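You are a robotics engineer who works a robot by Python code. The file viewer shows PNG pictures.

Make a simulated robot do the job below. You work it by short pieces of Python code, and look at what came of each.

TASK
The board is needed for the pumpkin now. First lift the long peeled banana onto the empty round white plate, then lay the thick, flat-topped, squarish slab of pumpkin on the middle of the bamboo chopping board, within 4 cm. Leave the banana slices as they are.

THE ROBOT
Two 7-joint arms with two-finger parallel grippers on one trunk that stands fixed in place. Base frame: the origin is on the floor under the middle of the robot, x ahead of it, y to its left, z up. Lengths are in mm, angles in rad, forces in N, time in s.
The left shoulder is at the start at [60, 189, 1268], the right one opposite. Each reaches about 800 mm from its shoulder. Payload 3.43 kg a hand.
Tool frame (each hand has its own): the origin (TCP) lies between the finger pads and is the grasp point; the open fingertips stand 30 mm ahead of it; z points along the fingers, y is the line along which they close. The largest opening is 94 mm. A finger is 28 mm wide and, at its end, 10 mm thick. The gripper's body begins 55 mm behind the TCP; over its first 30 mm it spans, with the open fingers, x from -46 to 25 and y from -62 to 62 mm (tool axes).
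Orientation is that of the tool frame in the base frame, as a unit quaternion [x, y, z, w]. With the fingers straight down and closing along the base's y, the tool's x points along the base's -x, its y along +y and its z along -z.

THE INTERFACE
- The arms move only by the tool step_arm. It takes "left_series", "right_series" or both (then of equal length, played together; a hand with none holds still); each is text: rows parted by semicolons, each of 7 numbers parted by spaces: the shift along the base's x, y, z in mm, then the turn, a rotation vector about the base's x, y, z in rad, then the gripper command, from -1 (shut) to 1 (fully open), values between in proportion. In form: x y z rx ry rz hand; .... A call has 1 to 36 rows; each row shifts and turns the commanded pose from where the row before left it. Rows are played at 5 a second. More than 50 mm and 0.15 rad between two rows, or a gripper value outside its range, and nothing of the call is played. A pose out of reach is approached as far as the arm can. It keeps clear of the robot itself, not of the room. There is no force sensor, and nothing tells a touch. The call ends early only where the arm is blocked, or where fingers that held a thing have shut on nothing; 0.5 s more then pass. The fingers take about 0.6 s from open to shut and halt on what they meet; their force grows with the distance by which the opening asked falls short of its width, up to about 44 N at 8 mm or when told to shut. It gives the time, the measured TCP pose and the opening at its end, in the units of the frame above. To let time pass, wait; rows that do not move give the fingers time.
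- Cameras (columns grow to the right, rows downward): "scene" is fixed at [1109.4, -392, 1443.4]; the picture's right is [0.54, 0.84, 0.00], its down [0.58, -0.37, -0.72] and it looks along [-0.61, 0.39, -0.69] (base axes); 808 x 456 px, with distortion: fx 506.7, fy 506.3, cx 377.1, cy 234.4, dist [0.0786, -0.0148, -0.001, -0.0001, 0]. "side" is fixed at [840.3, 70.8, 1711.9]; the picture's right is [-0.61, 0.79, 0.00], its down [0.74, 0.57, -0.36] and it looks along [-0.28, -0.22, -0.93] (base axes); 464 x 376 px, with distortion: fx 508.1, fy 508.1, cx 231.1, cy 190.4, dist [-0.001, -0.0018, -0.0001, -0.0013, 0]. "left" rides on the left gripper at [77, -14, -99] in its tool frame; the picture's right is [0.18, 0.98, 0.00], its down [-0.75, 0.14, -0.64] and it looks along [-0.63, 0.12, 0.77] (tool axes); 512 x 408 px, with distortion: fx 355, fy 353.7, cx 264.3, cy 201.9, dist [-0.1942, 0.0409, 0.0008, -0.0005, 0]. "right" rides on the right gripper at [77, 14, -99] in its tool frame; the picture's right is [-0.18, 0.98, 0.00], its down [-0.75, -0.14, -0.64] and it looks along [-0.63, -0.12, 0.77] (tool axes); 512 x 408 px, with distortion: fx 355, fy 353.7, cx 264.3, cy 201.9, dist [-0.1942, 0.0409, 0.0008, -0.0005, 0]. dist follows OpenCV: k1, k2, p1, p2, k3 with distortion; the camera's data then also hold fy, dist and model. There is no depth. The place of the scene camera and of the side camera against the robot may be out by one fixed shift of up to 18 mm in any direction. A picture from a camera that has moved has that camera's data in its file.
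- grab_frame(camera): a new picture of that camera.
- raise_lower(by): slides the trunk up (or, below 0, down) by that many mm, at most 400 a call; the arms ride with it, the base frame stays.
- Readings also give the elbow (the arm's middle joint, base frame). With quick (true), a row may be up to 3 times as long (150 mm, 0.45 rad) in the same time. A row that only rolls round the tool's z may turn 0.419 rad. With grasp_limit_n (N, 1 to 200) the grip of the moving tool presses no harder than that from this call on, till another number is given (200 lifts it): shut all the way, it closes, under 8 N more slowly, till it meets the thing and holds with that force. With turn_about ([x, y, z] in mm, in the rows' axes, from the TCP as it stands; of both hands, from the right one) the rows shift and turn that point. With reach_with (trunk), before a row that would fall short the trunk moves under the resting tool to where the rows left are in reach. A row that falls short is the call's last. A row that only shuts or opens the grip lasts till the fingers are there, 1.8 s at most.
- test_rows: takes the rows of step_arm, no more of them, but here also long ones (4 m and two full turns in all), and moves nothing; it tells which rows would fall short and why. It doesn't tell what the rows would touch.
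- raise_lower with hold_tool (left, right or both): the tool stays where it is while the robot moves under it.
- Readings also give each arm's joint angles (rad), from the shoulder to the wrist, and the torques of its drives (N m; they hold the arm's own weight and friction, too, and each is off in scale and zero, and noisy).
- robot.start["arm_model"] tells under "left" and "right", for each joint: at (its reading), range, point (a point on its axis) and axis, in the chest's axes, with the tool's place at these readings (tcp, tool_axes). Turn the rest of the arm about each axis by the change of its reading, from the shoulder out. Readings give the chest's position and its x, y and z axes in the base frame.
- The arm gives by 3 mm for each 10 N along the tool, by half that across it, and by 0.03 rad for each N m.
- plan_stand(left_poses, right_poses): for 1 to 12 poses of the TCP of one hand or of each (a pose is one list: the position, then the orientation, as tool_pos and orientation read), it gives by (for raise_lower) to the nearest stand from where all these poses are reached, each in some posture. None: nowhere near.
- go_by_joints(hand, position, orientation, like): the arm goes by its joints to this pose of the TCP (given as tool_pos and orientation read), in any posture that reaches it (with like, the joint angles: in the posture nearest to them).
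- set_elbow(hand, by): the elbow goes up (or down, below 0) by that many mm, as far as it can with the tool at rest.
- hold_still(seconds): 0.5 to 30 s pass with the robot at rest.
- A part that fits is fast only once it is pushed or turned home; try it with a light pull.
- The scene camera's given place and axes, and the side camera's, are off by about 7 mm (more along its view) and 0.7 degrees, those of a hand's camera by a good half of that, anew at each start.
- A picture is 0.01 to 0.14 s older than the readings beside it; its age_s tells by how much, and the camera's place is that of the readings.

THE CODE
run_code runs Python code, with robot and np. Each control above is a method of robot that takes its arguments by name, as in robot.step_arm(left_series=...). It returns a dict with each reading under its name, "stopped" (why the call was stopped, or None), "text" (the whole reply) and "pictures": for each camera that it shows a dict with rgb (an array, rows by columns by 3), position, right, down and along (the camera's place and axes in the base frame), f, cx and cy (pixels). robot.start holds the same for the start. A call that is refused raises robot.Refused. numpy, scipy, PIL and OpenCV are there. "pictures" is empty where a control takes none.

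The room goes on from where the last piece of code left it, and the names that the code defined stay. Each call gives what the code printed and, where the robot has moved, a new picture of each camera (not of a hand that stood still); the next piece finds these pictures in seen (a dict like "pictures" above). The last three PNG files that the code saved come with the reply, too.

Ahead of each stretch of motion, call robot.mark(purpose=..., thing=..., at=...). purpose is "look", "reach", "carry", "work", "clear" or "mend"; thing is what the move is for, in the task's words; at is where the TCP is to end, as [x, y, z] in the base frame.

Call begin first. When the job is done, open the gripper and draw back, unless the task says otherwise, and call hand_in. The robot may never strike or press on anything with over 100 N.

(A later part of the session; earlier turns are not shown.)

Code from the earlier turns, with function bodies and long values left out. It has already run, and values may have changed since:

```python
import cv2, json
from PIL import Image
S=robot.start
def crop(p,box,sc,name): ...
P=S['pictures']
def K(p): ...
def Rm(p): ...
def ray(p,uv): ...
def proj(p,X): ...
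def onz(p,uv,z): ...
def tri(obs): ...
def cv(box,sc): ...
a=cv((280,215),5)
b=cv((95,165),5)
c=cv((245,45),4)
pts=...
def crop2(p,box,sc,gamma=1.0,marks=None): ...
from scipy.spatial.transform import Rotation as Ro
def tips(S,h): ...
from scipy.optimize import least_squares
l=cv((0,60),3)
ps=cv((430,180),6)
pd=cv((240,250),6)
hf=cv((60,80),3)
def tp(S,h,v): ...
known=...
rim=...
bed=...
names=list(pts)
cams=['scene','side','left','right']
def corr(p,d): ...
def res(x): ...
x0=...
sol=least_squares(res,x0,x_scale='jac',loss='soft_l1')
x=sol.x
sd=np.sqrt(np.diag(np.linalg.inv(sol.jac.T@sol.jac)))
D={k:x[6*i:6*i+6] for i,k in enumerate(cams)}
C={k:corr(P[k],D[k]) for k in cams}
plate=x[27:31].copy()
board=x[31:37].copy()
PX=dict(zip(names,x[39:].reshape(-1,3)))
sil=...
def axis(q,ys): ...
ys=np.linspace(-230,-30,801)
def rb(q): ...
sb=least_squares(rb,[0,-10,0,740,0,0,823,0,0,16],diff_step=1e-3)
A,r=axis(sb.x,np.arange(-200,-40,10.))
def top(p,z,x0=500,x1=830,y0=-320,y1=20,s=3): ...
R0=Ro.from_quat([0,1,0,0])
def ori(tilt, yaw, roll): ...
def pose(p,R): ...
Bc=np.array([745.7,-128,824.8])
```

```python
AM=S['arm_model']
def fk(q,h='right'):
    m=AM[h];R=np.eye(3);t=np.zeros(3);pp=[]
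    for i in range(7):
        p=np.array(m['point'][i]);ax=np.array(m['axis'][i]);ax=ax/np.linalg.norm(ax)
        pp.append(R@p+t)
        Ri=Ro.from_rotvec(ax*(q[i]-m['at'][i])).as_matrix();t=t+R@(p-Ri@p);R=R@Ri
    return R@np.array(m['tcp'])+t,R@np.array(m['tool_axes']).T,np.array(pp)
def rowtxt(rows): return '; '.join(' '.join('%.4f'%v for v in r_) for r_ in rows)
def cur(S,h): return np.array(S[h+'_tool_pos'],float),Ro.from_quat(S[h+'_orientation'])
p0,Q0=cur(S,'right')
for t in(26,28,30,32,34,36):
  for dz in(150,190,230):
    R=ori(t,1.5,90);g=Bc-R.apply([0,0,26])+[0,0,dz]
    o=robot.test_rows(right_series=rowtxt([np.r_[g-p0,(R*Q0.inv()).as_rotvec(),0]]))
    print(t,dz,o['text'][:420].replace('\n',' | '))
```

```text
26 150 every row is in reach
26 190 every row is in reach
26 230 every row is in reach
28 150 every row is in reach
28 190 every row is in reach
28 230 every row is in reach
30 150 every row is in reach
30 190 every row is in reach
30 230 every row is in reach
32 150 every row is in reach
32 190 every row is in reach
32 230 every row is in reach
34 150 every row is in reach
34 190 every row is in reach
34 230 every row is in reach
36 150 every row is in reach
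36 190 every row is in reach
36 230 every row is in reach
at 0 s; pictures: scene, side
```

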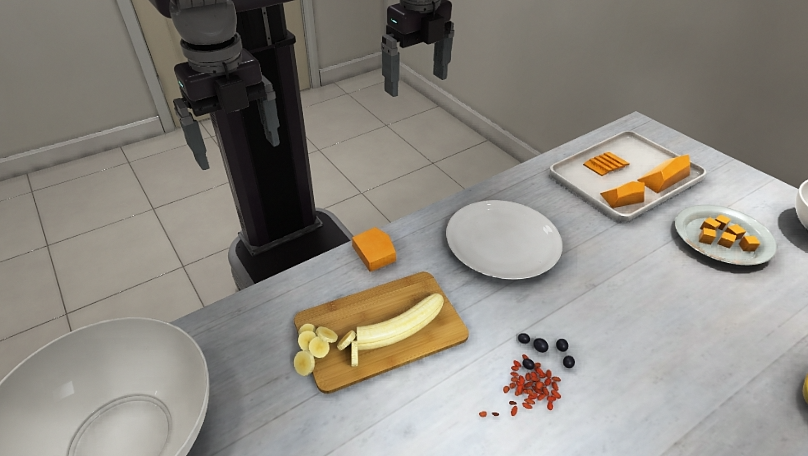

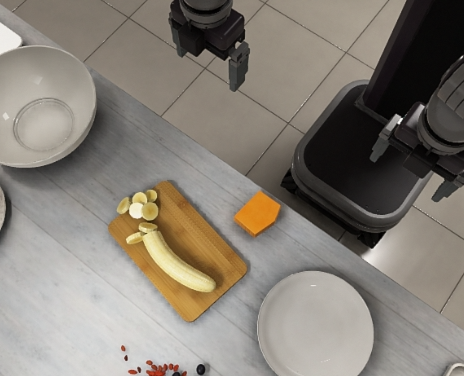

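```python
qS={h:np.array(S[h+'_joint angles']) for h in('left','right')}
off={h:np.array(S[h+'_tool_pos'])-fk(qS[h],h)[0] for h in qS};print(off)
def ik(p,R,dz,h='right',q0=None,mg=0.0):
    lo,hi=np.array(AM[h]['range']).T;lo=lo+mg;hi=hi-mg
    if q0 is None:q0=np.array([-.1,1.2,.1,.7,0,.8,1.5])
    def f(q):
        t,M,_=fk(q,h);return np.r_[t+off[h]-[0,0,dz]-p,200*(Ro.from_matrix(M)*R.inv()).as_rotvec(),.3*(q-q0)*[0,1,1,1,1,1,0]]
    s=least_squares(f,np.clip(q0,lo+1e-3,hi-1e-3),bounds=(lo,hi));return s.x,np.linalg.norm(s.fun[:6])
for t in(18,20,22,24,26,28,30,32):
  for dz in(130,160,190,220):
    R=ori(t,1.5,90);g=Bc-R.apply([0,0,26]);q,e=ik(g,R,dz)
    pp=fk(q)[2]
    o=robot.test_rows(right_series=rowtxt([np.r_[g+[0,0,dz]-p0,(R*Q0.inv()).as_rotvec(),0]]))
    print(t,dz,q,round(e,1),round(np.linalg.norm(pp[5]-pp[1]),1),o['text'][:200].replace('\n',' | '))
```

```text
{'left': array([   4.989,    0.669, 1266.87 ]), 'right': array([   3.864,   -2.547, 1264.603])}
18 130 [-0.099  1.73  -0.215  0.343 -0.027  0.902 -1.486] 21.3 594.0 right hand would fall short: row 1 (row 1: joint 6 at its end (1 is at the shoulder); short by 40.0 mm and 0.209 rad; no clear posture reaches the last pose from here; it does with the tool turned by 
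18 160 [-0.099  1.679 -0.215  0.345 -0.026  0.96  -1.488] 18.4 594.0 right hand would fall short: row 1 (row 1: joint 6 at its end (1 is at the shoulder); short by 36.0 mm and 0.192 rad; no clear posture reaches the last pose from here; it does with the tool turned by 
18 190 [-0.099  1.59  -0.215  0.433 -0.026  0.96  -1.488] 17.1 593.4 right hand would fall short: row 1 (row 1: joint 6 at its end (1 is at the shoulder); short by 38.0 mm and 0.209 rad; no clear posture reaches the last pose from here; it does with the tool turned by 
18 220 [-0.099  1.505 -0.215  0.513 -0.026  0.96  -1.488] 17.6 591.8 right hand would fall short: row 1 (row 1: joint 6 at its end (1 is at the shoulder); short by 44.0 mm and 0.244 rad; no clear posture reaches the last pose from here; it does with the tool turned by 
20 130 [-0.1    1.734 -0.215  0.343 -0.031  0.881 -1.483] 16.1 594.0 right hand would fall short: row 1 (row 1: joint 6 at its end (1 is at the shoulder); short by 28.0 mm and 0.14 rad; no clear posture reaches the last pose from here; it does with the tool turned by [
20 160 [-0.1    1.683 -0.215  0.343 -0.03   0.941 -1.485] 13.1 594.0 right hand would fall short: row 1 (row 1: joint 6 at its end (1 is at the shoulder); short by 25.0 mm and 0.14 rad; no clear posture reaches the last pose from here; it does with the tool turned by [
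20 190 [-0.1    1.605 -0.215  0.405 -0.029  0.96  -1.485] 11.4 593.7 right hand would fall short: row 1 (row 1: joint 6 at its end (1 is at the shoulder); short by 24.0 mm and 0.14 rad; no clear posture reaches the last pose from here; it does with the tool turned by [
20 220 [-0.1    1.517 -0.215  0.489 -0.029  0.96  -1.486] 11.7 592.4 right hand would fall short: row 1 (row 1: joint 6 at its end (1 is at the shoulder); short by 27.0 mm and 0.14 rad; no clear posture reaches the last pose from here; it does with the tool turned by [
22 130 [-0.101  1.738 -0.215  0.343 -0.035  0.86  -1.479] 11.0 594.0 right hand would fall short: row 1 (row 1: joint 6 at its end (1 is at the shoulder); short by 19.0 mm and 0.105 rad; no clear posture reaches the last pose from here; it does with the tool turned by 
22 160 [-0.101  1.687 -0.215  0.343 -0.034  0.92  -1.481] 7.9 594.0 right hand would fall short: row 1 (row 1: joint 6 at its end (1 is at the shoulder); short by 14.0 mm and 0.087 rad; no clear posture reaches the last pose from here; it does with the tool turned by 
22 190 [-0.101  1.622 -0.215  0.373 -0.033  0.96  -1.483] 6.0 593.9 right hand would fall short: row 1 (row 1: joint 6 at its end (1 is at the shoulder); short by 12.0 mm and 0.07 rad; no clear posture reaches the last pose from here; it does with the tool turned by [
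22 220 [-0.101  1.531 -0.215  0.463 -0.033  0.96  -1.483] 5.9 592.9 right hand would fall short: row 1 (row 1: joint 6 at its end (1 is at the shoulder); short by 10.0 mm and 0.052 rad; no clear posture reaches the last pose from here; it does with the tool turned by 
24 130 [-0.102  1.742 -0.215  0.343 -0.04   0.837 -1.475] 5.9 594.0 right hand would fall short: row 1 (row 1: the arm is stretched; short by 11.0 mm and 0.052 rad; the last pose is in reach with the trunk moved by -100.0 mm; with reach_with the robot looks for a plac
24 160 [-0.102  1.691 -0.215  0.343 -0.038  0.899 -1.478] 2.7 594.0 right hand would fall short: row 1 (row 1: joint 6 at its end (1 is at the shoulder); short by 5.0 mm and 0.017 rad; the last pose is in reach with the trunk moved by -50.0 mm; with reach_with the rob
24 190 [-0.102  1.639 -0.214  0.343 -0.037  0.957 -1.48 ] 0.6 594.0 every row is in reach
24 220 [-0.102  1.545 -0.211  0.432 -0.037  0.96  -1.48 ] 0.2 593.4 every row is in reach
26 130 [-0.103  1.746 -0.214  0.343 -0.045  0.814 -1.47 ] 0.9 594.0 every row is in reach
26 160 [-0.103  1.536 -0.056  0.439 -0.047  0.773 -1.468] 0.0 590.7 every row is in reach
26 190 [-0.103  1.429 -0.015  0.494 -0.047  0.783 -1.468] 0.0 587.8 every row is in reach
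26 220 [-0.103  1.359 -0.008  0.524 -0.045  0.816 -1.471] 0.0 586.3 every row is in reach
28 130 [-0.104  1.549 -0.008  0.458 -0.059  0.657 -1.455] 0.0 588.7 every row is in reach
28 160 [-0.104  1.428  0.044  0.528 -0.059  0.657 -1.455] 0.0 584.1 every row is in reach
28 190 [-0.104  1.342  0.062  0.575 -0.057  0.678 -1.457] 0.0 580.9 every row is in reach
28 220 [-0.104  1.277  0.062  0.604 -0.055  0.714 -1.46 ] 0.0 579.3 every row is in reach
30 130 [-0.105  1.463  0.077  0.528 -0.074  0.554 -1.44 ] 0.0 582.6 every row is in reach
30 160 [-0.105  1.36   0.108  0.591 -0.073  0.563 -1.441] 0.0 577.6 every row is in reach
30 190 [-0.105  1.281  0.118  0.636 -0.07   0.588 -1.444] 0.0 574.2 every row is in reach
30 220 [-0.105  1.217  0.114  0.666 -0.066  0.625 -1.449] 0.0 572.4 every row is in reach
32 130 [-0.106  1.404  0.137  0.58  -0.093  0.467 -1.42 ] 0.0 576.6 every row is in reach
32 160 [-0.106  1.309  0.159  0.64  -0.09   0.48  -1.423] 0.0 571.4 every row is in reach
32 190 [-0.106  1.231  0.165  0.685 -0.086  0.507 -1.428] 0.0 567.7 every row is in reach
32 220 [-0.106  1.169  0.158  0.717 -0.08   0.544 -1.434] 0.0 565.7 every row is in reach
at 0 s; pictures: scene, side
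```

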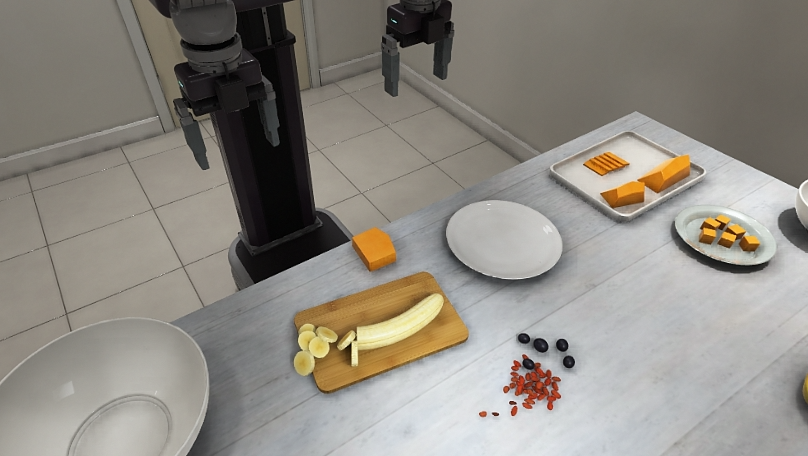

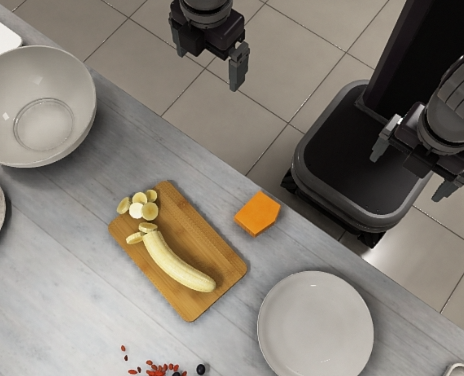

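```python
from scipy.spatial.transform import Slerp
def gw(w): return float(np.clip(w/47-1,-1,1))
def ease(n): 
    u=np.arange(n+1)/n; return u*u*(3-2*u)
def bez(cp,u):
    cp=[np.array(c_,float) for c_ in cp]
    while len(cp)>1: cp=[(1-u)*p+u*q for p,q in zip(cp,cp[1:])]
    return cp[0]
def mkrows(ps_,Rs,ws): return [np.r_[ps_[i]-ps_[i-1],(Rs[i]*Rs[i-1].inv()).as_rotvec(),gw(ws[i])] for i in range(1,len(ps_))]
def path(cp,Ra,Rb,wa,wb,n):
    u=ease(n);sl=Slerp([0,1],Ro.concatenate([Ra,Rb]))
    return mkrows([bez(cp,v) for v in u],[sl(v) for v in u],wa+(wb-wa)*u)
def show(o):
    print({k:o[k] for k in('stopped','time_s','right_tool_pos','right_orientation','right_grip_width','right_joint angles','right_joint torques','left_tool_pos','chest position') if k in o})
DZ=185
RB=ori(27,1.5,90);gB=Bc-RB.apply([0,0,26])
hov=gB+[-20,0,52]
rr=path([p0,hov+[0,0,DZ]],Q0,RB,94,56,17)
pl0,Ql0=cur(S,'left')
lr=path([pl0,[425,245,pl0[2]]],Ql0,Ql0,94,94,17)
print(hov,np.abs(np.linalg.norm(np.array(rr)[:,3:6],axis=1)).max())
t=robot.test_rows(right_series=rowtxt(rr),left_series=rowtxt(lr))['text'];print(t)
if t.startswith('every'):
    robot.mark(purpose='reach',thing='long peeled banana',at=[float(v) for v in gB])
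    o1=robot.step_arm(right_series=rowtxt(rr),left_series=rowtxt(lr));show(o1)
    f1={k:robot.grab_frame(camera=k)['pictures'][k] for k in('right','scene','side')}
    if not o1['stopped']:
        o2=robot.raise_lower(by=-DZ);show(o2)
```

```text
[ 713.9   -128.309  899.966] 0.1454716758103967
every row is in reach
{'stopped': None, 'time_s': 4.6, 'right_tool_pos': [714.0, -126.1, 1086.1], 'right_orientation': [0.697, -0.678, 0.163, -0.168], 'right_grip_width': 56.9, 'right_joint angles': [-0.106, 1.054, 0.264, 0.688, -0.058, 0.665, -1.459], 'right_joint torques': [-0.53, -19.82, -11.47, -6.17, -0.07, -0.57, -0.03], 'left_tool_pos': [424.4, 244.5, 1048.1], 'chest position': [3.3, 0.5, 1267.7]}
{'stopped': None, 'time_s': 7.5, 'right_tool_pos': [711.5, -125.9, 902.3], 'right_orientation': [0.697, -0.678, 0.163, -0.168], 'right_grip_width': 56.9, 'right_joint angles': [-0.106, 1.052, 0.274, 0.675, -0.058, 0.667, -1.457], 'right_joint torques': [-0.53, -19.99, -11.47, -6.51, -0.03, -0.55, 0.01], 'left_tool_pos': [424.0, 244.3, 863.8], 'chest position': [2.7, 0.2, 1085.0]}
at 7 s; pictures: scene, right, left, side
```

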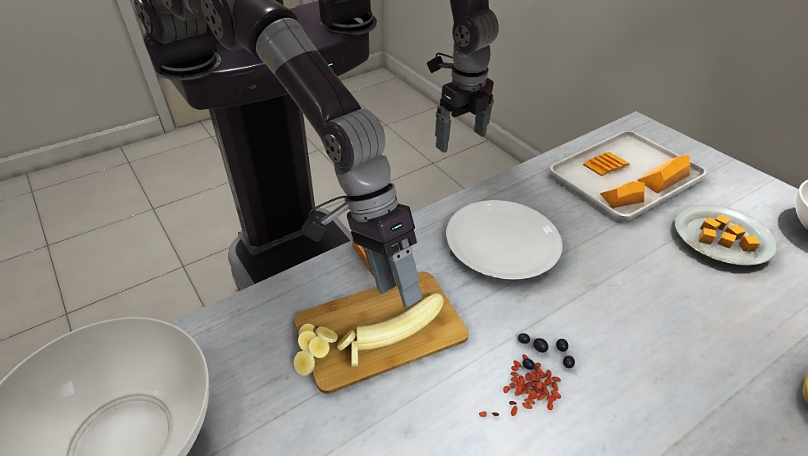

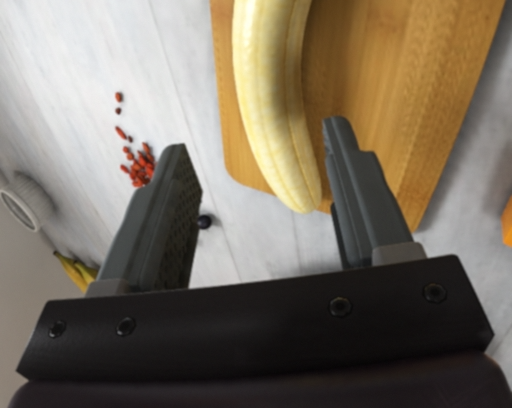

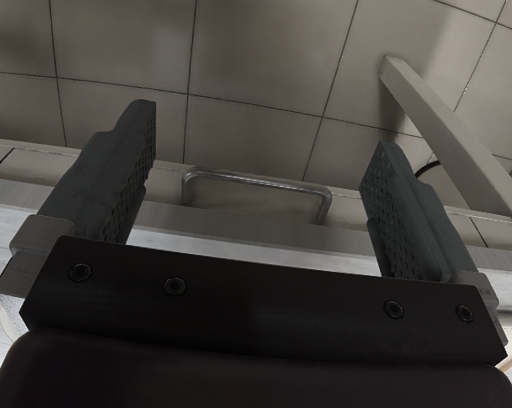

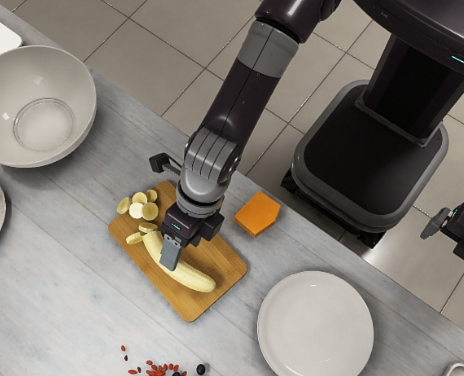

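```python
f2=dict(seen)
def boardpts(bd,n=25):
    cs,sn=np.cos(bd[3]),np.sin(bd[3]);L=[]
    for t_ in np.linspace(-1,1,n):
        for u,v in((-1,t_),(1,t_),(t_,-1),(t_,1)):
            L.append([bd[0]+u*bd[4]*cs-v*bd[5]*sn,bd[1]+u*bd[4]*sn+v*bd[5]*cs,bd[2]])
    return np.array(L)
def silpts(cam,q):
    A,r=axis(q,np.arange(-195,-60,5.));T=np.gradient(A,axis=0);n=np.cross(T,A-cam['position']);n/=np.linalg.norm(n,axis=1)[:,None]
    return np.vstack([A+n*r[:,None],A-n*r[:,None]])
def platepts(pl): 
    an=np.linspace(0,2*np.pi,40);return np.c_[pl[0]+pl[3]*np.cos(an),pl[1]+pl[3]*np.sin(an),np.full(40,pl[2])]
def vis(cam,X):
    Xc=(X-cam['position'])@Rm(cam);return X[(Xc[:,2]>10)&(np.hypot(Xc[:,0],Xc[:,1])<1.15*Xc[:,2])]
for f,o,nm,box,sc in((f1,o1,'a.png',(112,0,512,300),3),(f2,o2,'b.png',(112,0,512,300),3)):
    cam=corr(f['right'],D['right'])
    X=np.vstack([boardpts(board),silpts(cam,sb.x),platepts(plate),tips(o,'right'),[PX[n] for n in 'ABCDE']])
    Image.fromarray(crop2(cam,box,sc,1,proj(cam,vis(cam,X)))).save(nm)
c1=corr(f2['scene'],D['scene']);c2=corr(f2['side'],D['side'])
Image.fromarray(np.hstack([crop2(c1,(350,240,460,350),6,.8,proj(c1,tips(o2,'right'))),crop2(c2,(120,200,230,310),6,.8,proj(c2,tips(o2,'right')))])).save('c.png')
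```

```text
at 7 s; pictures: a.png, b.png, c.png
```

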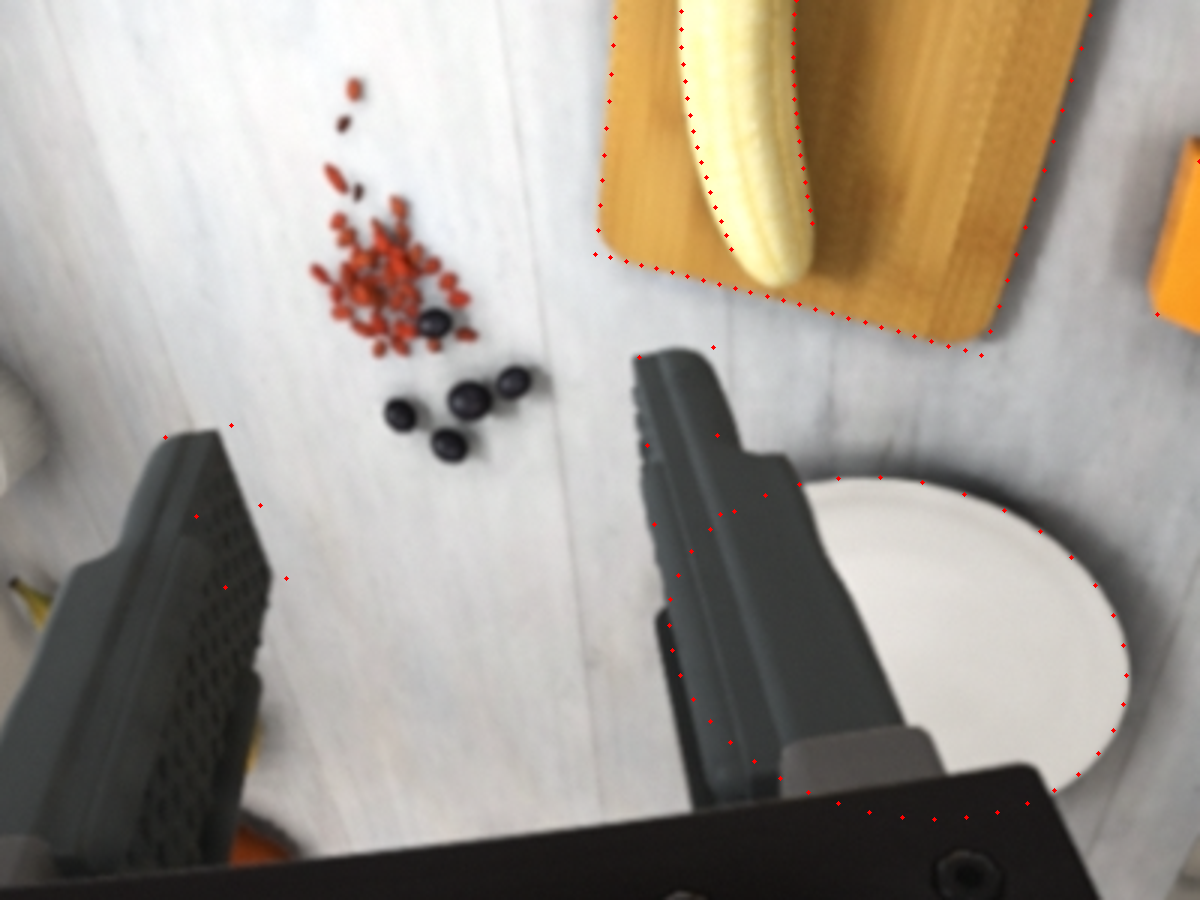

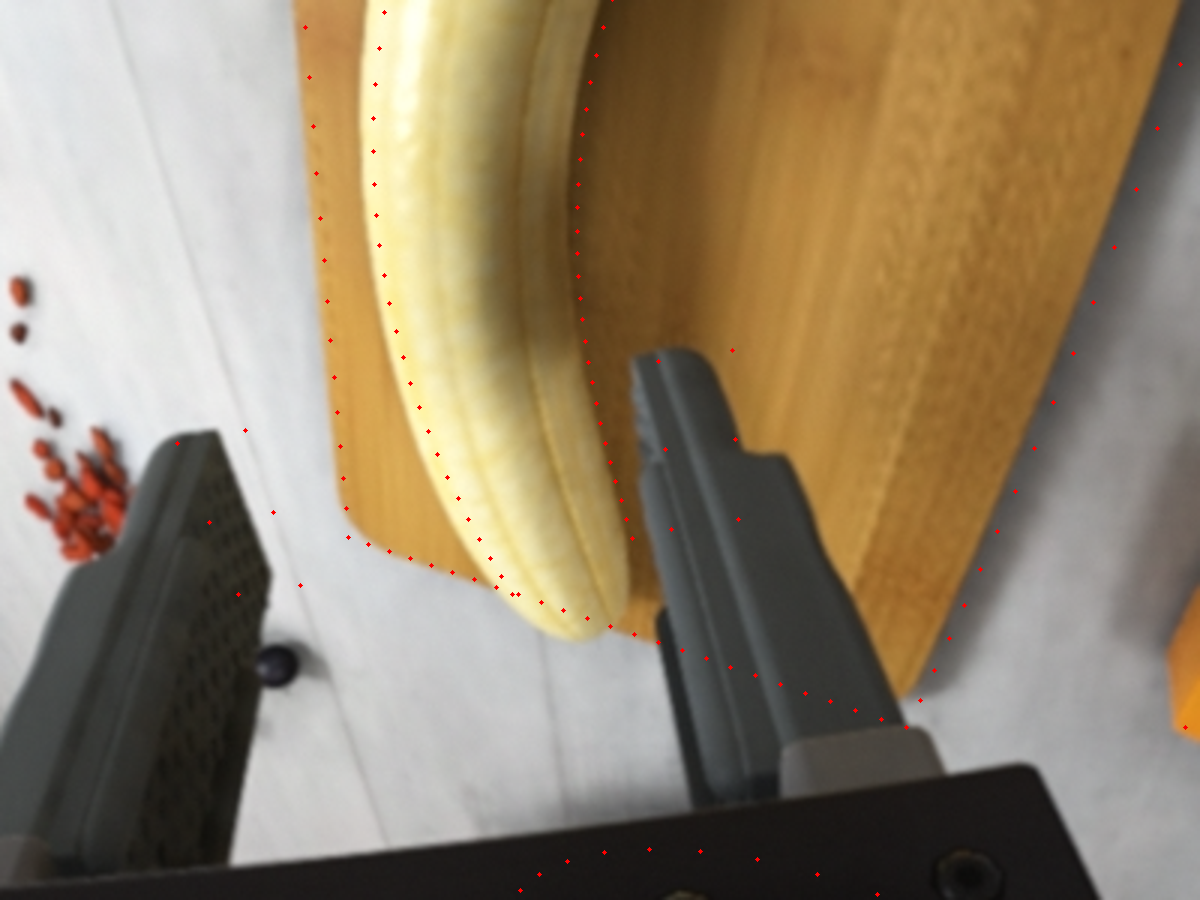

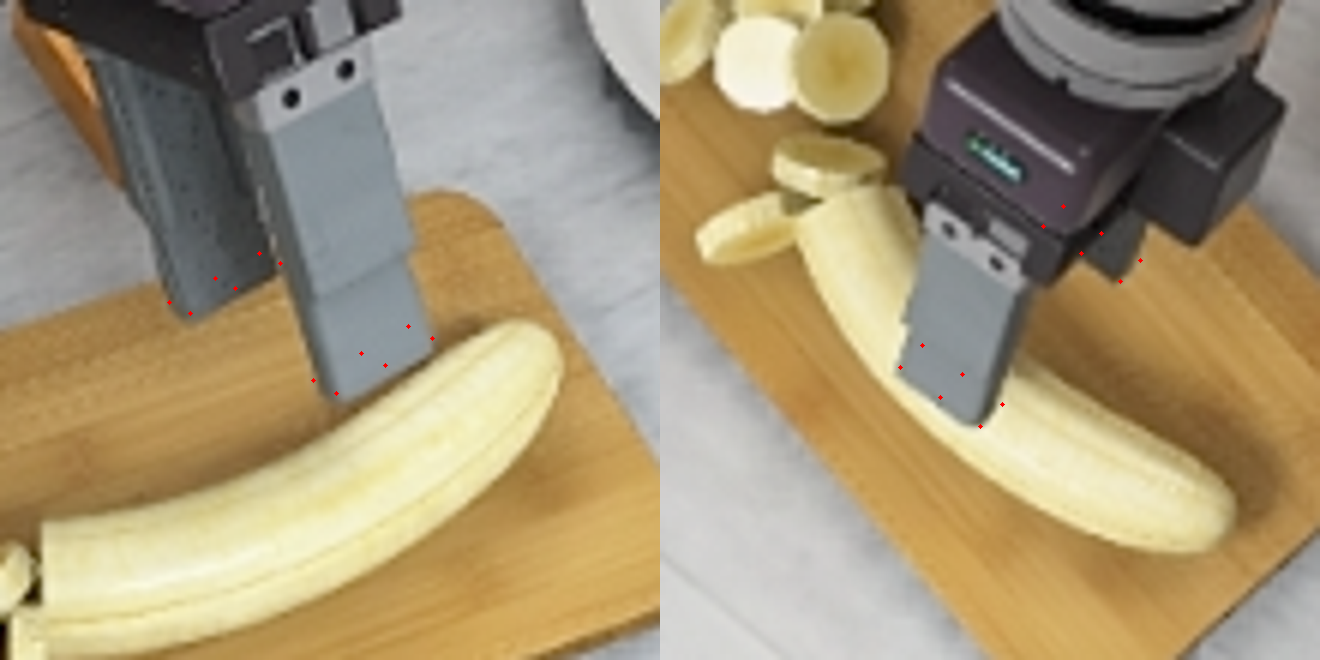

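```python
crop(P['scene'],(470,320,590,430),8,'a.png')
crop(f2['right'],(0,0,512,408),2,'b.png')
for f,o in((P,S),(f1,o1),(f2,o2)):
    p,Q=cur(o,'right');print(Q.inv().apply(f['right']['position']-p),(Q.inv()*Ro.from_matrix(Rm(f['right']))).as_rotvec())
print(f2['right']['position'],o2['right_tool_pos'])
g=robot.grab_frame(camera='right');print(g['text'],g['pictures']['right']['position'])
```

```text
[  77.302   16.1   -100.746] [-0.506 -0.609  1.677]
[  77.255   14.405 -100.513] [-0.506 -0.607  1.673]
[ 77.541  11.969 -98.482] [-0.509 -0.607  1.677]
[ 658.2 -205.   984.5] [711.5, -125.9, 902.3]
taken [ 658.2 -205.   984.5]
at 7 s; pictures: a.png, b.png
```

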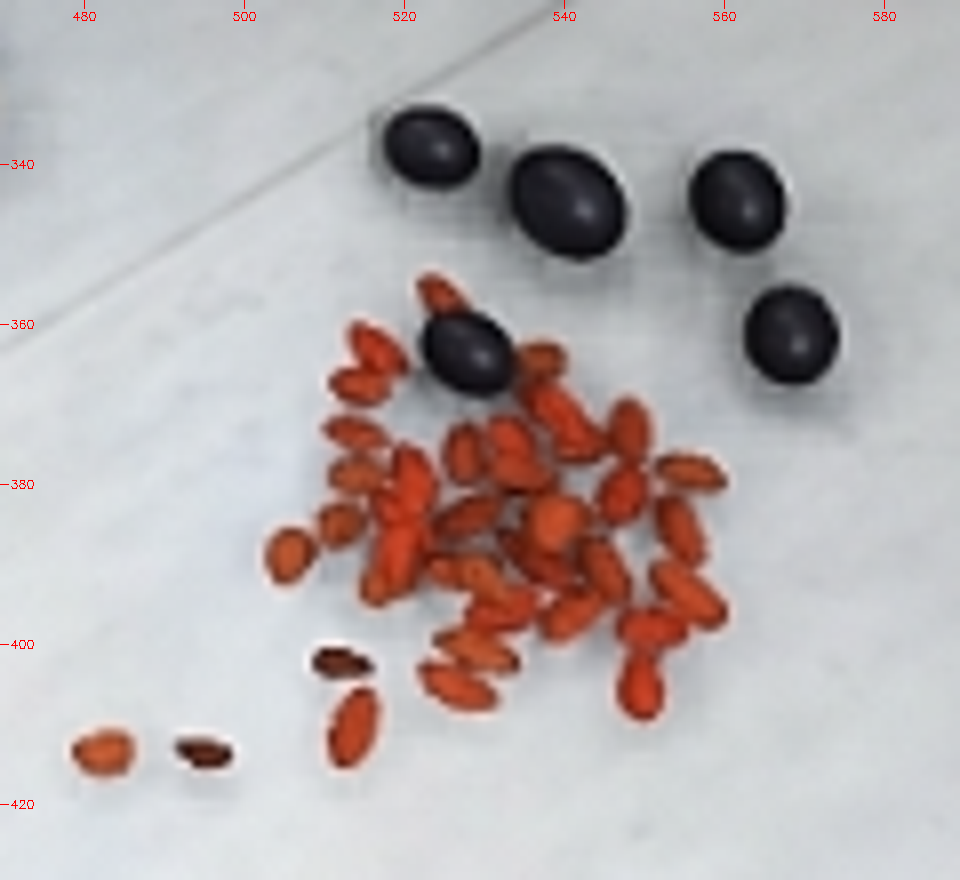

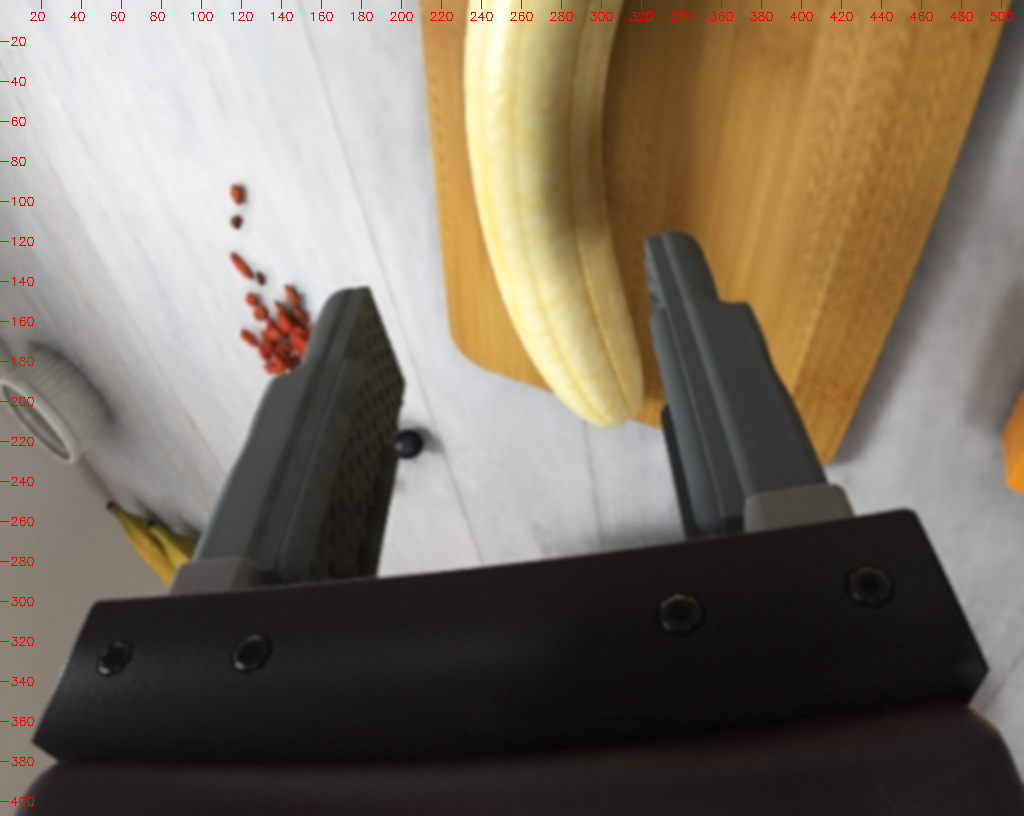

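```python
h=cv((112,0),3);be=cv((470,320),8);sc2=cv((350,240),6);sd2=cv((120,200),6)
pts2={k:dict(v) for k,v in pts.items()}
pts2['g1']=dict(scene=be(103,752),r1=h(354,89),r2=h(19,291))
pts2['g2']=dict(scene=be(204,752),r1=h(344,124),r2=h(19,332))
pts2['g3']=dict(scene=be(353,727),r1=h(336,178),r2=h(26,398))
pts2['b1']=dict(scene=be(432,147),r1=h(513,382),r2=h(277,665))
pts2['b2']=dict(scene=be(567,202),r1=h(469,400))
pts2['b3']=dict(scene=be(737,201),r1=h(449,445))
pts2['b4']=dict(scene=be(791,334),r1=h(400,414))
bed2=bed+[('r1',1,h(611,20)),('r1',1,h(598,200)),('r1',3,h(650,267)),('r1',3,h(920,339)),('r1',0,h(1084,20)),('r1',0,h(1000,290)),
('r2',1,h(295,20)),('r2',1,h(315,270)),('r2',1,h(335,470)),('r2',3,h(420,561)),('r2',3,h(640,637)),('r2',0,h(1174,15)),('r2',0,h(1055,350)),('r2',0,h(915,675))]
rim2=dict(rim);rim2['r1']=[h(840,478),h(965,492),h(1075,556),h(1130,670),h(1085,772)]
sil2=sil+[('r1',h(*u)) for u in[(677,20),(683,110),(707,205),(795,20),(797,120),(811,210)]]+[('r2',h(*u)) for u in[(365,15),(359,130),(367,260),(390,365),(428,465),(470,550),(596,20),(573,130),(570,240),(580,345),(605,450),(625,540)]]
N2=list(pts2)
Tm=Rm(dict(right=[-.1847,.9828,0],down=[-.7545,-.142,-.6408],along=[-.6298,-.1182,.7677]))
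reads={'right':(S,P),'r1':(o1,f1),'r2':(o2,f2)}
cmdp={'right':p0,'r1':hov+[0,0,DZ],'r2':hov}
fing=[([14,-47,30],hf(256,214)),([-14,-47,30],hf(317,350)),([14,47,30],hf(924,99)),([-14,47,30],hf(929,265)),([14,-28.4,30],h(218,430)),([-14,-28.4,30],h(272,573)),([14,28.4,30],h(632,358))]
def build(x):
    Cc={k:corr(P[k],x[6*i:6*i+6]) for i,k in enumerate(['scene','side','left'])}
    mount=corr(dict(P['right'],position=np.array([77.3,14.2,-99.3]),right=Tm[:,0],down=Tm[:,1],along=Tm[:,2]),x[18:24]);TT={}
    for i,k in enumerate(reads):
        p,Q=cur(reads[k][0],'right');d=x[39+6*i:45+6*i];p=p+d[:3];Q=Ro.from_rotvec(d[3:])*Q;TT[k]=(p,Q)
        Cc[k]=place(mount,p,Q)
    return Cc,mount,TT
def place(mount,p,Q):
    M=Q.as_matrix()@Rm(mount);return dict(mount,position=p+Q.apply(mount['position']),right=M[:,0],down=M[:,1],along=M[:,2])
def res2(x):
    Cc,mount,TT=build(x);sh=x[24:27];pl=x[27:31];bd=x[31:37];zt,zp=x[37:39];bq=x[57:67];X=x[67:].reshape(-1,3);r=[]
    for i,k in enumerate(cams):
        d=x[6*i:6*i+6]
        if i<2:r+=list((d[:3]-Rm(P[k]).T@sh)/[4,4,7])+list(d[3:]/.008)
        else:r+=list(d[:3]/[2.5,2.5,4])+list(d[3:]/.005)
    r+=list(sh/8)
    for i,k in enumerate(reads):
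        d=x[39+6*i:45+6*i];p,Q=TT[k];r+=list(d[:3]/1.2)+list(d[3:]/.002)+list((p+Q.apply([77.3,14.2,-99.3])-reads[k][1]['right']['position'])/1.2)
        if i:r+=list((p-cmdp[k])/2)
    for n,Xi in zip(N2,X):
        for k,uv in pts2[n].items(): r+=list((proj(Cc[k],Xi)[0]-uv)/.6)
        if n in 'ABCDE': r.append((Xi[2]-zp)/.5)
        if n in('Ab','Bb','Eb','Db','spot'): r.append((Xi[2]-zt)/.5)
    for k,Xi,uv,s in known:
        if k!='right': r+=list((proj(Cc[k],Xi)[0]-uv)/(s*1.5))
    for v,uv in fing:r+=list((proj(mount,v)[0]-uv)/1.)
    p,Q=TT['r2']
    for k,v,uv in(('scene',[0,-37.5,29.5],sc2(388,376)),('side',[0,-37.5,29.5],sd2(275,402)),('scene',[0,28.4,30],sc2(236,298))): r+=list((proj(Cc[k],p+Q.apply(v))[0]-uv)/.8)
    for k,L in rim2.items():
        for uv in L: r.append((np.linalg.norm(onz(Cc[k],uv,pl[2])[:2]-pl[:2])-pl[3])/1.2)
    for k,e,uv in bed2:
        q=onz(Cc[k],uv,bd[2])[:2]-bd[:2];cs,sn=np.cos(bd[3]),np.sin(bd[3]);u=q@[cs,sn];v=q@[-sn,cs]
        r.append([u+bd[4],u-bd[4],v+bd[5],v-bd[5]][e]/(.6 if k=='r2' else 1.2))
    A,rad=axis(bq,ys)
    for k,uv in sil2:
        o,d=ray(Cc[k],uv);r.append((np.linalg.norm(np.cross(A-o,d),axis=1)-rad).min()/(.5 if k=='r2' else 1))
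    r+=[bq[0]/10,bq[4]/10]
    return np.array(r)
C0=dict(C,r1=corr(f1['right'],D['right']),r2=corr(f2['right'],D['right']))
x20=np.r_[x[:39],np.zeros(18),sb.x,np.ravel([tri([(C0[k],uv) for k,uv in pts2[n].items()])[0] for n in N2])]
s2=least_squares(res2,x20,x_scale='jac',loss='soft_l1',max_nfev=15);x2=s2.x
C2,mount,TT=build(x2);plate=x2[27:31];board=x2[31:37];zt,zp=x2[37:39];bq=x2[57:67];PX=dict(zip(N2,x2[67:].reshape(-1,3)))
print('rms',np.sqrt(np.mean(s2.fun**2)),'plate',plate,'board',board,'z',zt,zp,'\nmount',x2[18:24]);print({k:v[0] for k,v in TT.items()});print(PX)
A,r=axis(bq,np.arange(-200,-40,10.));print(np.c_[A,r]);print((TT['r2'][1]*RB.inv()).as_rotvec())
```

```text
rms 0.7109542463765738 plate [681.146 130.219 817.828 100.052] board [ 714.316 -151.747  806.667   -0.183   73.01   120.163] z 797.9690757370416 819.4690907448422 
mount [ 2.685 -4.102 -1.898 -0.002  0.001  0.003]
{'right': array([ 483.625, -242.407, 1059.938]), 'r1': array([ 713.788, -126.517, 1086.274]), 'r2': array([ 713.117, -125.833,  902.291])}
{'A': array([536.215, -95.018, 819.388]), 'B': array([536.057, -45.964, 819.326]), 'C': array([566.741, -37.271, 819.513]), 'D': array([609.163, -50.615, 819.504]), 'E': array([ 605.731, -101.625,  819.613]), 'Ab': array([535.69 , -95.598, 798.   ]), 'Bb': array([535.638, -45.665, 797.964]), 'Eb': array([ 605.73 , -101.999,  797.967]), 'Db': array([609.545, -50.906, 797.9  ]), 'spot': array([532.102, 184.121, 798.014]), 'pspot': array([755.244, 146.391, 808.677]), 'g1': array([ 905.58 , -111.882,  799.458]), 'g2': array([914.498, -97.624, 798.731]), 'g3': array([924.642, -74.005, 798.986]), 'b1': array([851.492,  15.663, 805.33 ]), 'b2': array([874.205,  26.038, 807.806]), 'b3': array([890.191,  53.048, 806.534]), 'b4': array([914.443,  39.751, 805.84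 ])}
[[ 724.764 -200.     822.397   16.053]
 [ 730.396 -190.     823.122   16.61 ]
 [ 735.015 -180.     823.745   17.061]
 [ 738.686 -170.     824.266   17.407]
 [ 741.471 -160.     824.685   17.648]
 [ 743.436 -150.     825.003   17.784]
 [ 744.644 -140.     825.219   17.815]
 [ 745.159 -130.     825.333   17.741]
 [ 745.045 -120.     825.346   17.561]
 [ 744.366 -110.     825.257   17.277]
 [ 743.185 -100.     825.066   16.887]
 [ 741.567  -90.     824.773   16.392]
 [ 739.576  -80.     824.378   15.792]
 [ 737.276  -70.     823.882   15.087]
 [ 734.73   -60.     823.284   14.277]
 [ 732.003  -50.     822.584   13.362]]
[0.001 0.    0.001]
at 7 s; pictures: none, as the robot has not moved
```

```python
Bc=np.array([745.4,-128.5,825.3]);cp_=TT['r2'][0].copy()
g1=Bc-RB.apply([0,0,27.5])
rr=path([cp_,g1-RB.apply([0,0,25]),g1],RB,RB,56,46,7)
t=robot.test_rows(right_series=rowtxt(rr))['text'];print(t,g1)
if t.startswith('every'):
    robot.mark(purpose='reach',thing='long peeled banana',at=[float(v) for v in g1])
    o3=robot.step_arm(right_series=rowtxt(rr));show(o3);cp_=g1
    f3={k:robot.grab_frame(camera=k)['pictures'][k] for k in('right','scene','side')}
    print(f3['right']['position']-RB.apply([77.3,14.2,-99.3]))
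    cam=dict(place(mount,g1,RB),rgb=f3['right']['rgb'])
    X=np.vstack([boardpts(board),silpts(cam,bq)])
    Image.fromarray(crop2(cam,(112,0,512,300),3,1,proj(cam,vis(cam,X)))).save('a.png')
    Image.fromarray(np.hstack([crop2(f3['scene'],(330,265,450,375),6,.8),crop2(f3['side'],(120,200,230,310),6,.8)])).save('b.png')
```

```text
every row is in reach [ 732.92  -128.827  849.803]
{'stopped': None, 'time_s': 9.3, 'right_tool_pos': [732.2, -129.3, 850.2], 'right_orientation': [0.697, -0.679, 0.161, -0.166], 'right_grip_width': 47.0, 'right_joint angles': [-0.098, 1.342, 0.129, 0.476, -0.047, 0.726, -1.475], 'right_joint torques': [-0.63, -18.93, -10.67, -5.65, -0.12, -0.73, 0.02], 'left_tool_pos': [423.7, 243.8, 863.4], 'chest position': [1.6, 0.2, 1085.2]}
[ 731.79  -128.915  850.27 ]
at 9 s; pictures: scene, right, side, a.png, b.png
```

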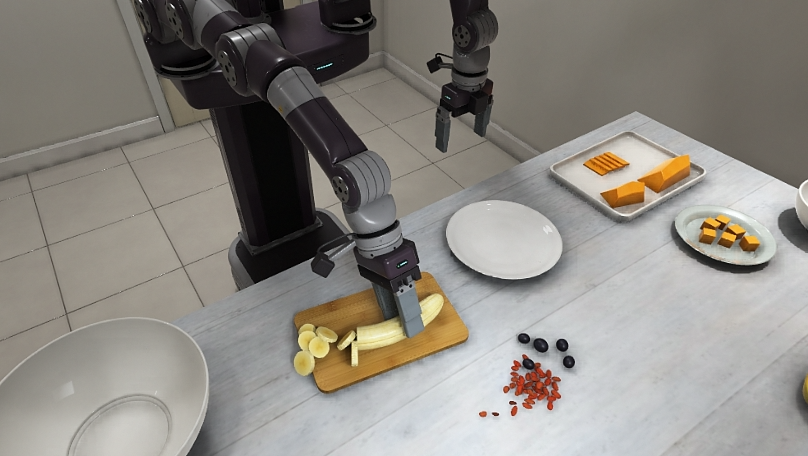

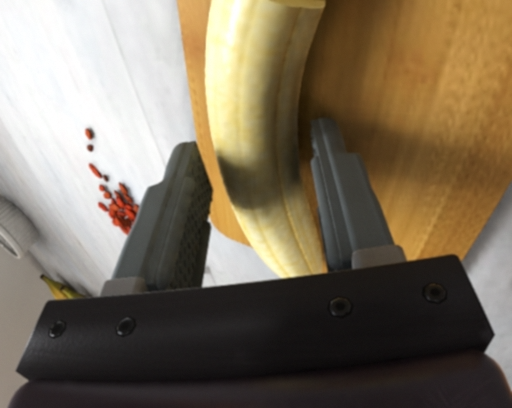

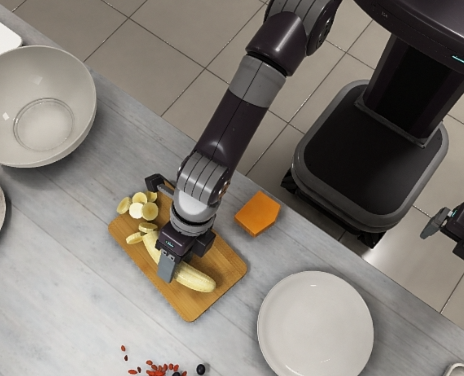

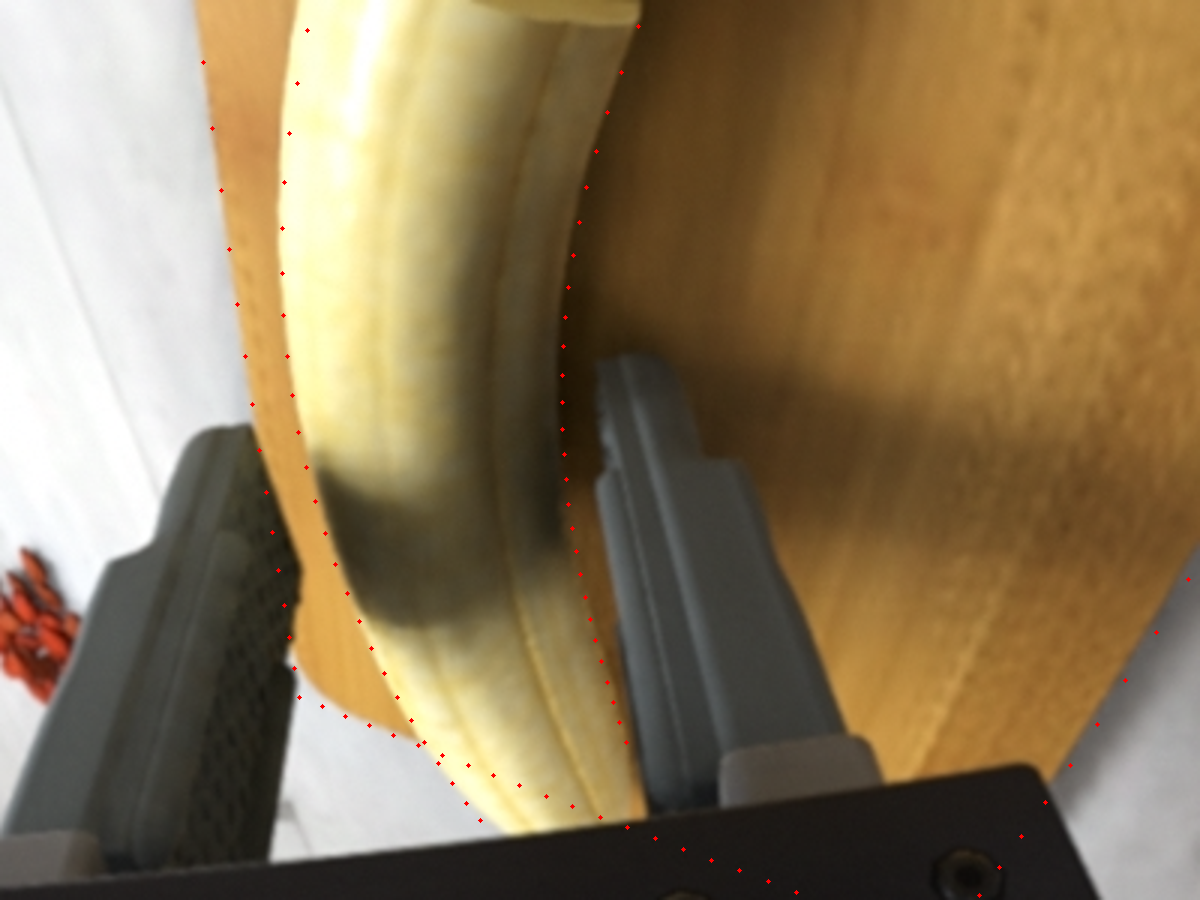

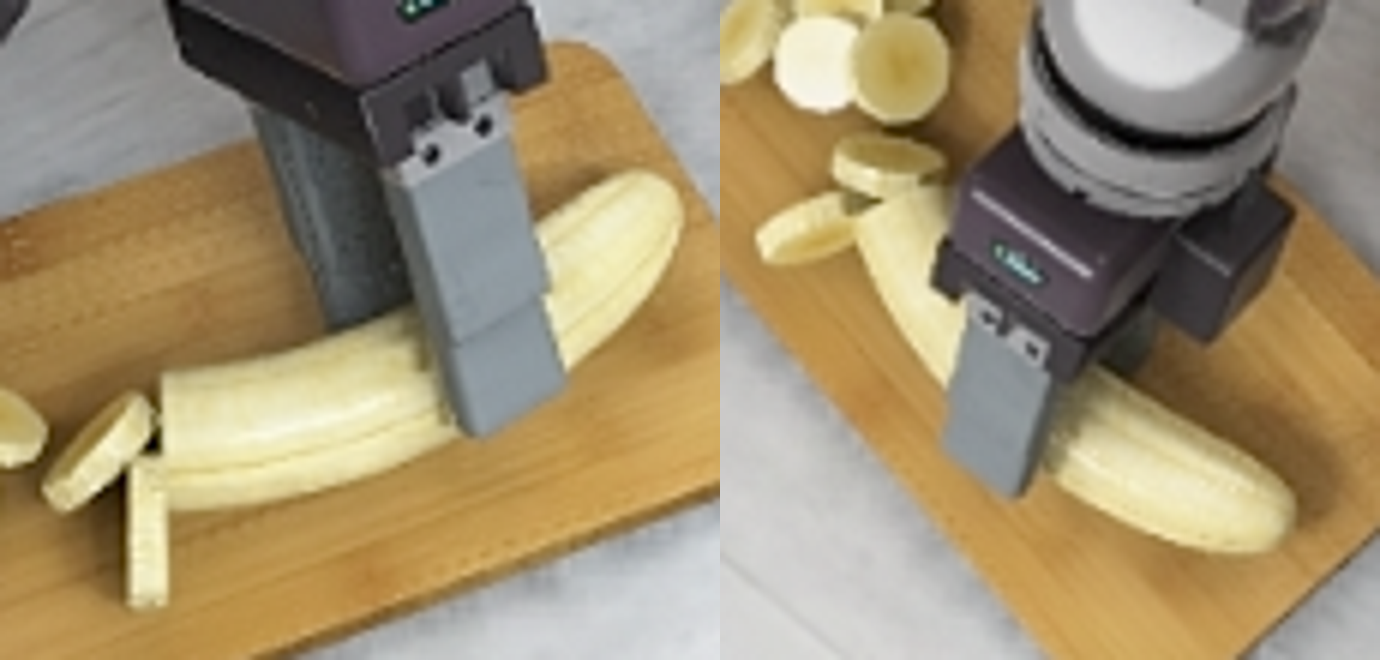

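```python
d=RB.apply([0,0,2.6])+[0.5,0,0]
rows=[np.r_[d*.2,0,0,0,gw(42)],np.r_[d*.4,0,0,0,gw(38)],np.r_[d*.4,0,0,0,gw(34)],np.r_[0,0,0,0,0,0,-1]]
robot.mark(purpose='reach',thing='long peeled banana',at=[float(v) for v in cp_+d])
o4=robot.step_arm(right_series=rowtxt(rows),grasp_limit_n=8);show(o4);cp_=cp_+d
f4={k:robot.grab_frame(camera=k)['pictures'][k] for k in('right','scene','side')}
print(cp_,f4['right']['position']-RB.apply([77.3,14.2,-99.3]))
cam=dict(place(mount,cp_,RB),rgb=f4['right']['rgb'])
X=np.vstack([boardpts(board),silpts(cam,bq)])
Image.fromarray(crop2(cam,(112,0,512,300),3,1,proj(cam,vis(cam,X)))).save('a.png')
Image.fromarray(np.hstack([crop2(f4['scene'],(330,265,450,375),6,.8),crop2(f4['side'],(120,200,230,310),6,.8)])).save('b.png')
```

```text
{'stopped': None, 'time_s': 10.6, 'right_tool_pos': [735.3, -129.0, 848.4], 'right_orientation': [0.698, -0.677, 0.162, -0.168], 'right_grip_width': 32.2, 'right_joint angles': [-0.098, 1.386, 0.096, 0.443, -0.044, 0.744, -1.477], 'right_joint torques': [-1.32, -18.98, -9.14, -4.78, -0.1, -0.49, -0.05], 'left_tool_pos': [424.0, 243.8, 863.3], 'chest position': [1.7, 0.2, 1085.2]}
[ 734.6   -128.796  847.486] [ 735.39  -128.715  847.97 ]
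at 11 s; pictures: scene, right, side, a.png, b.png
```

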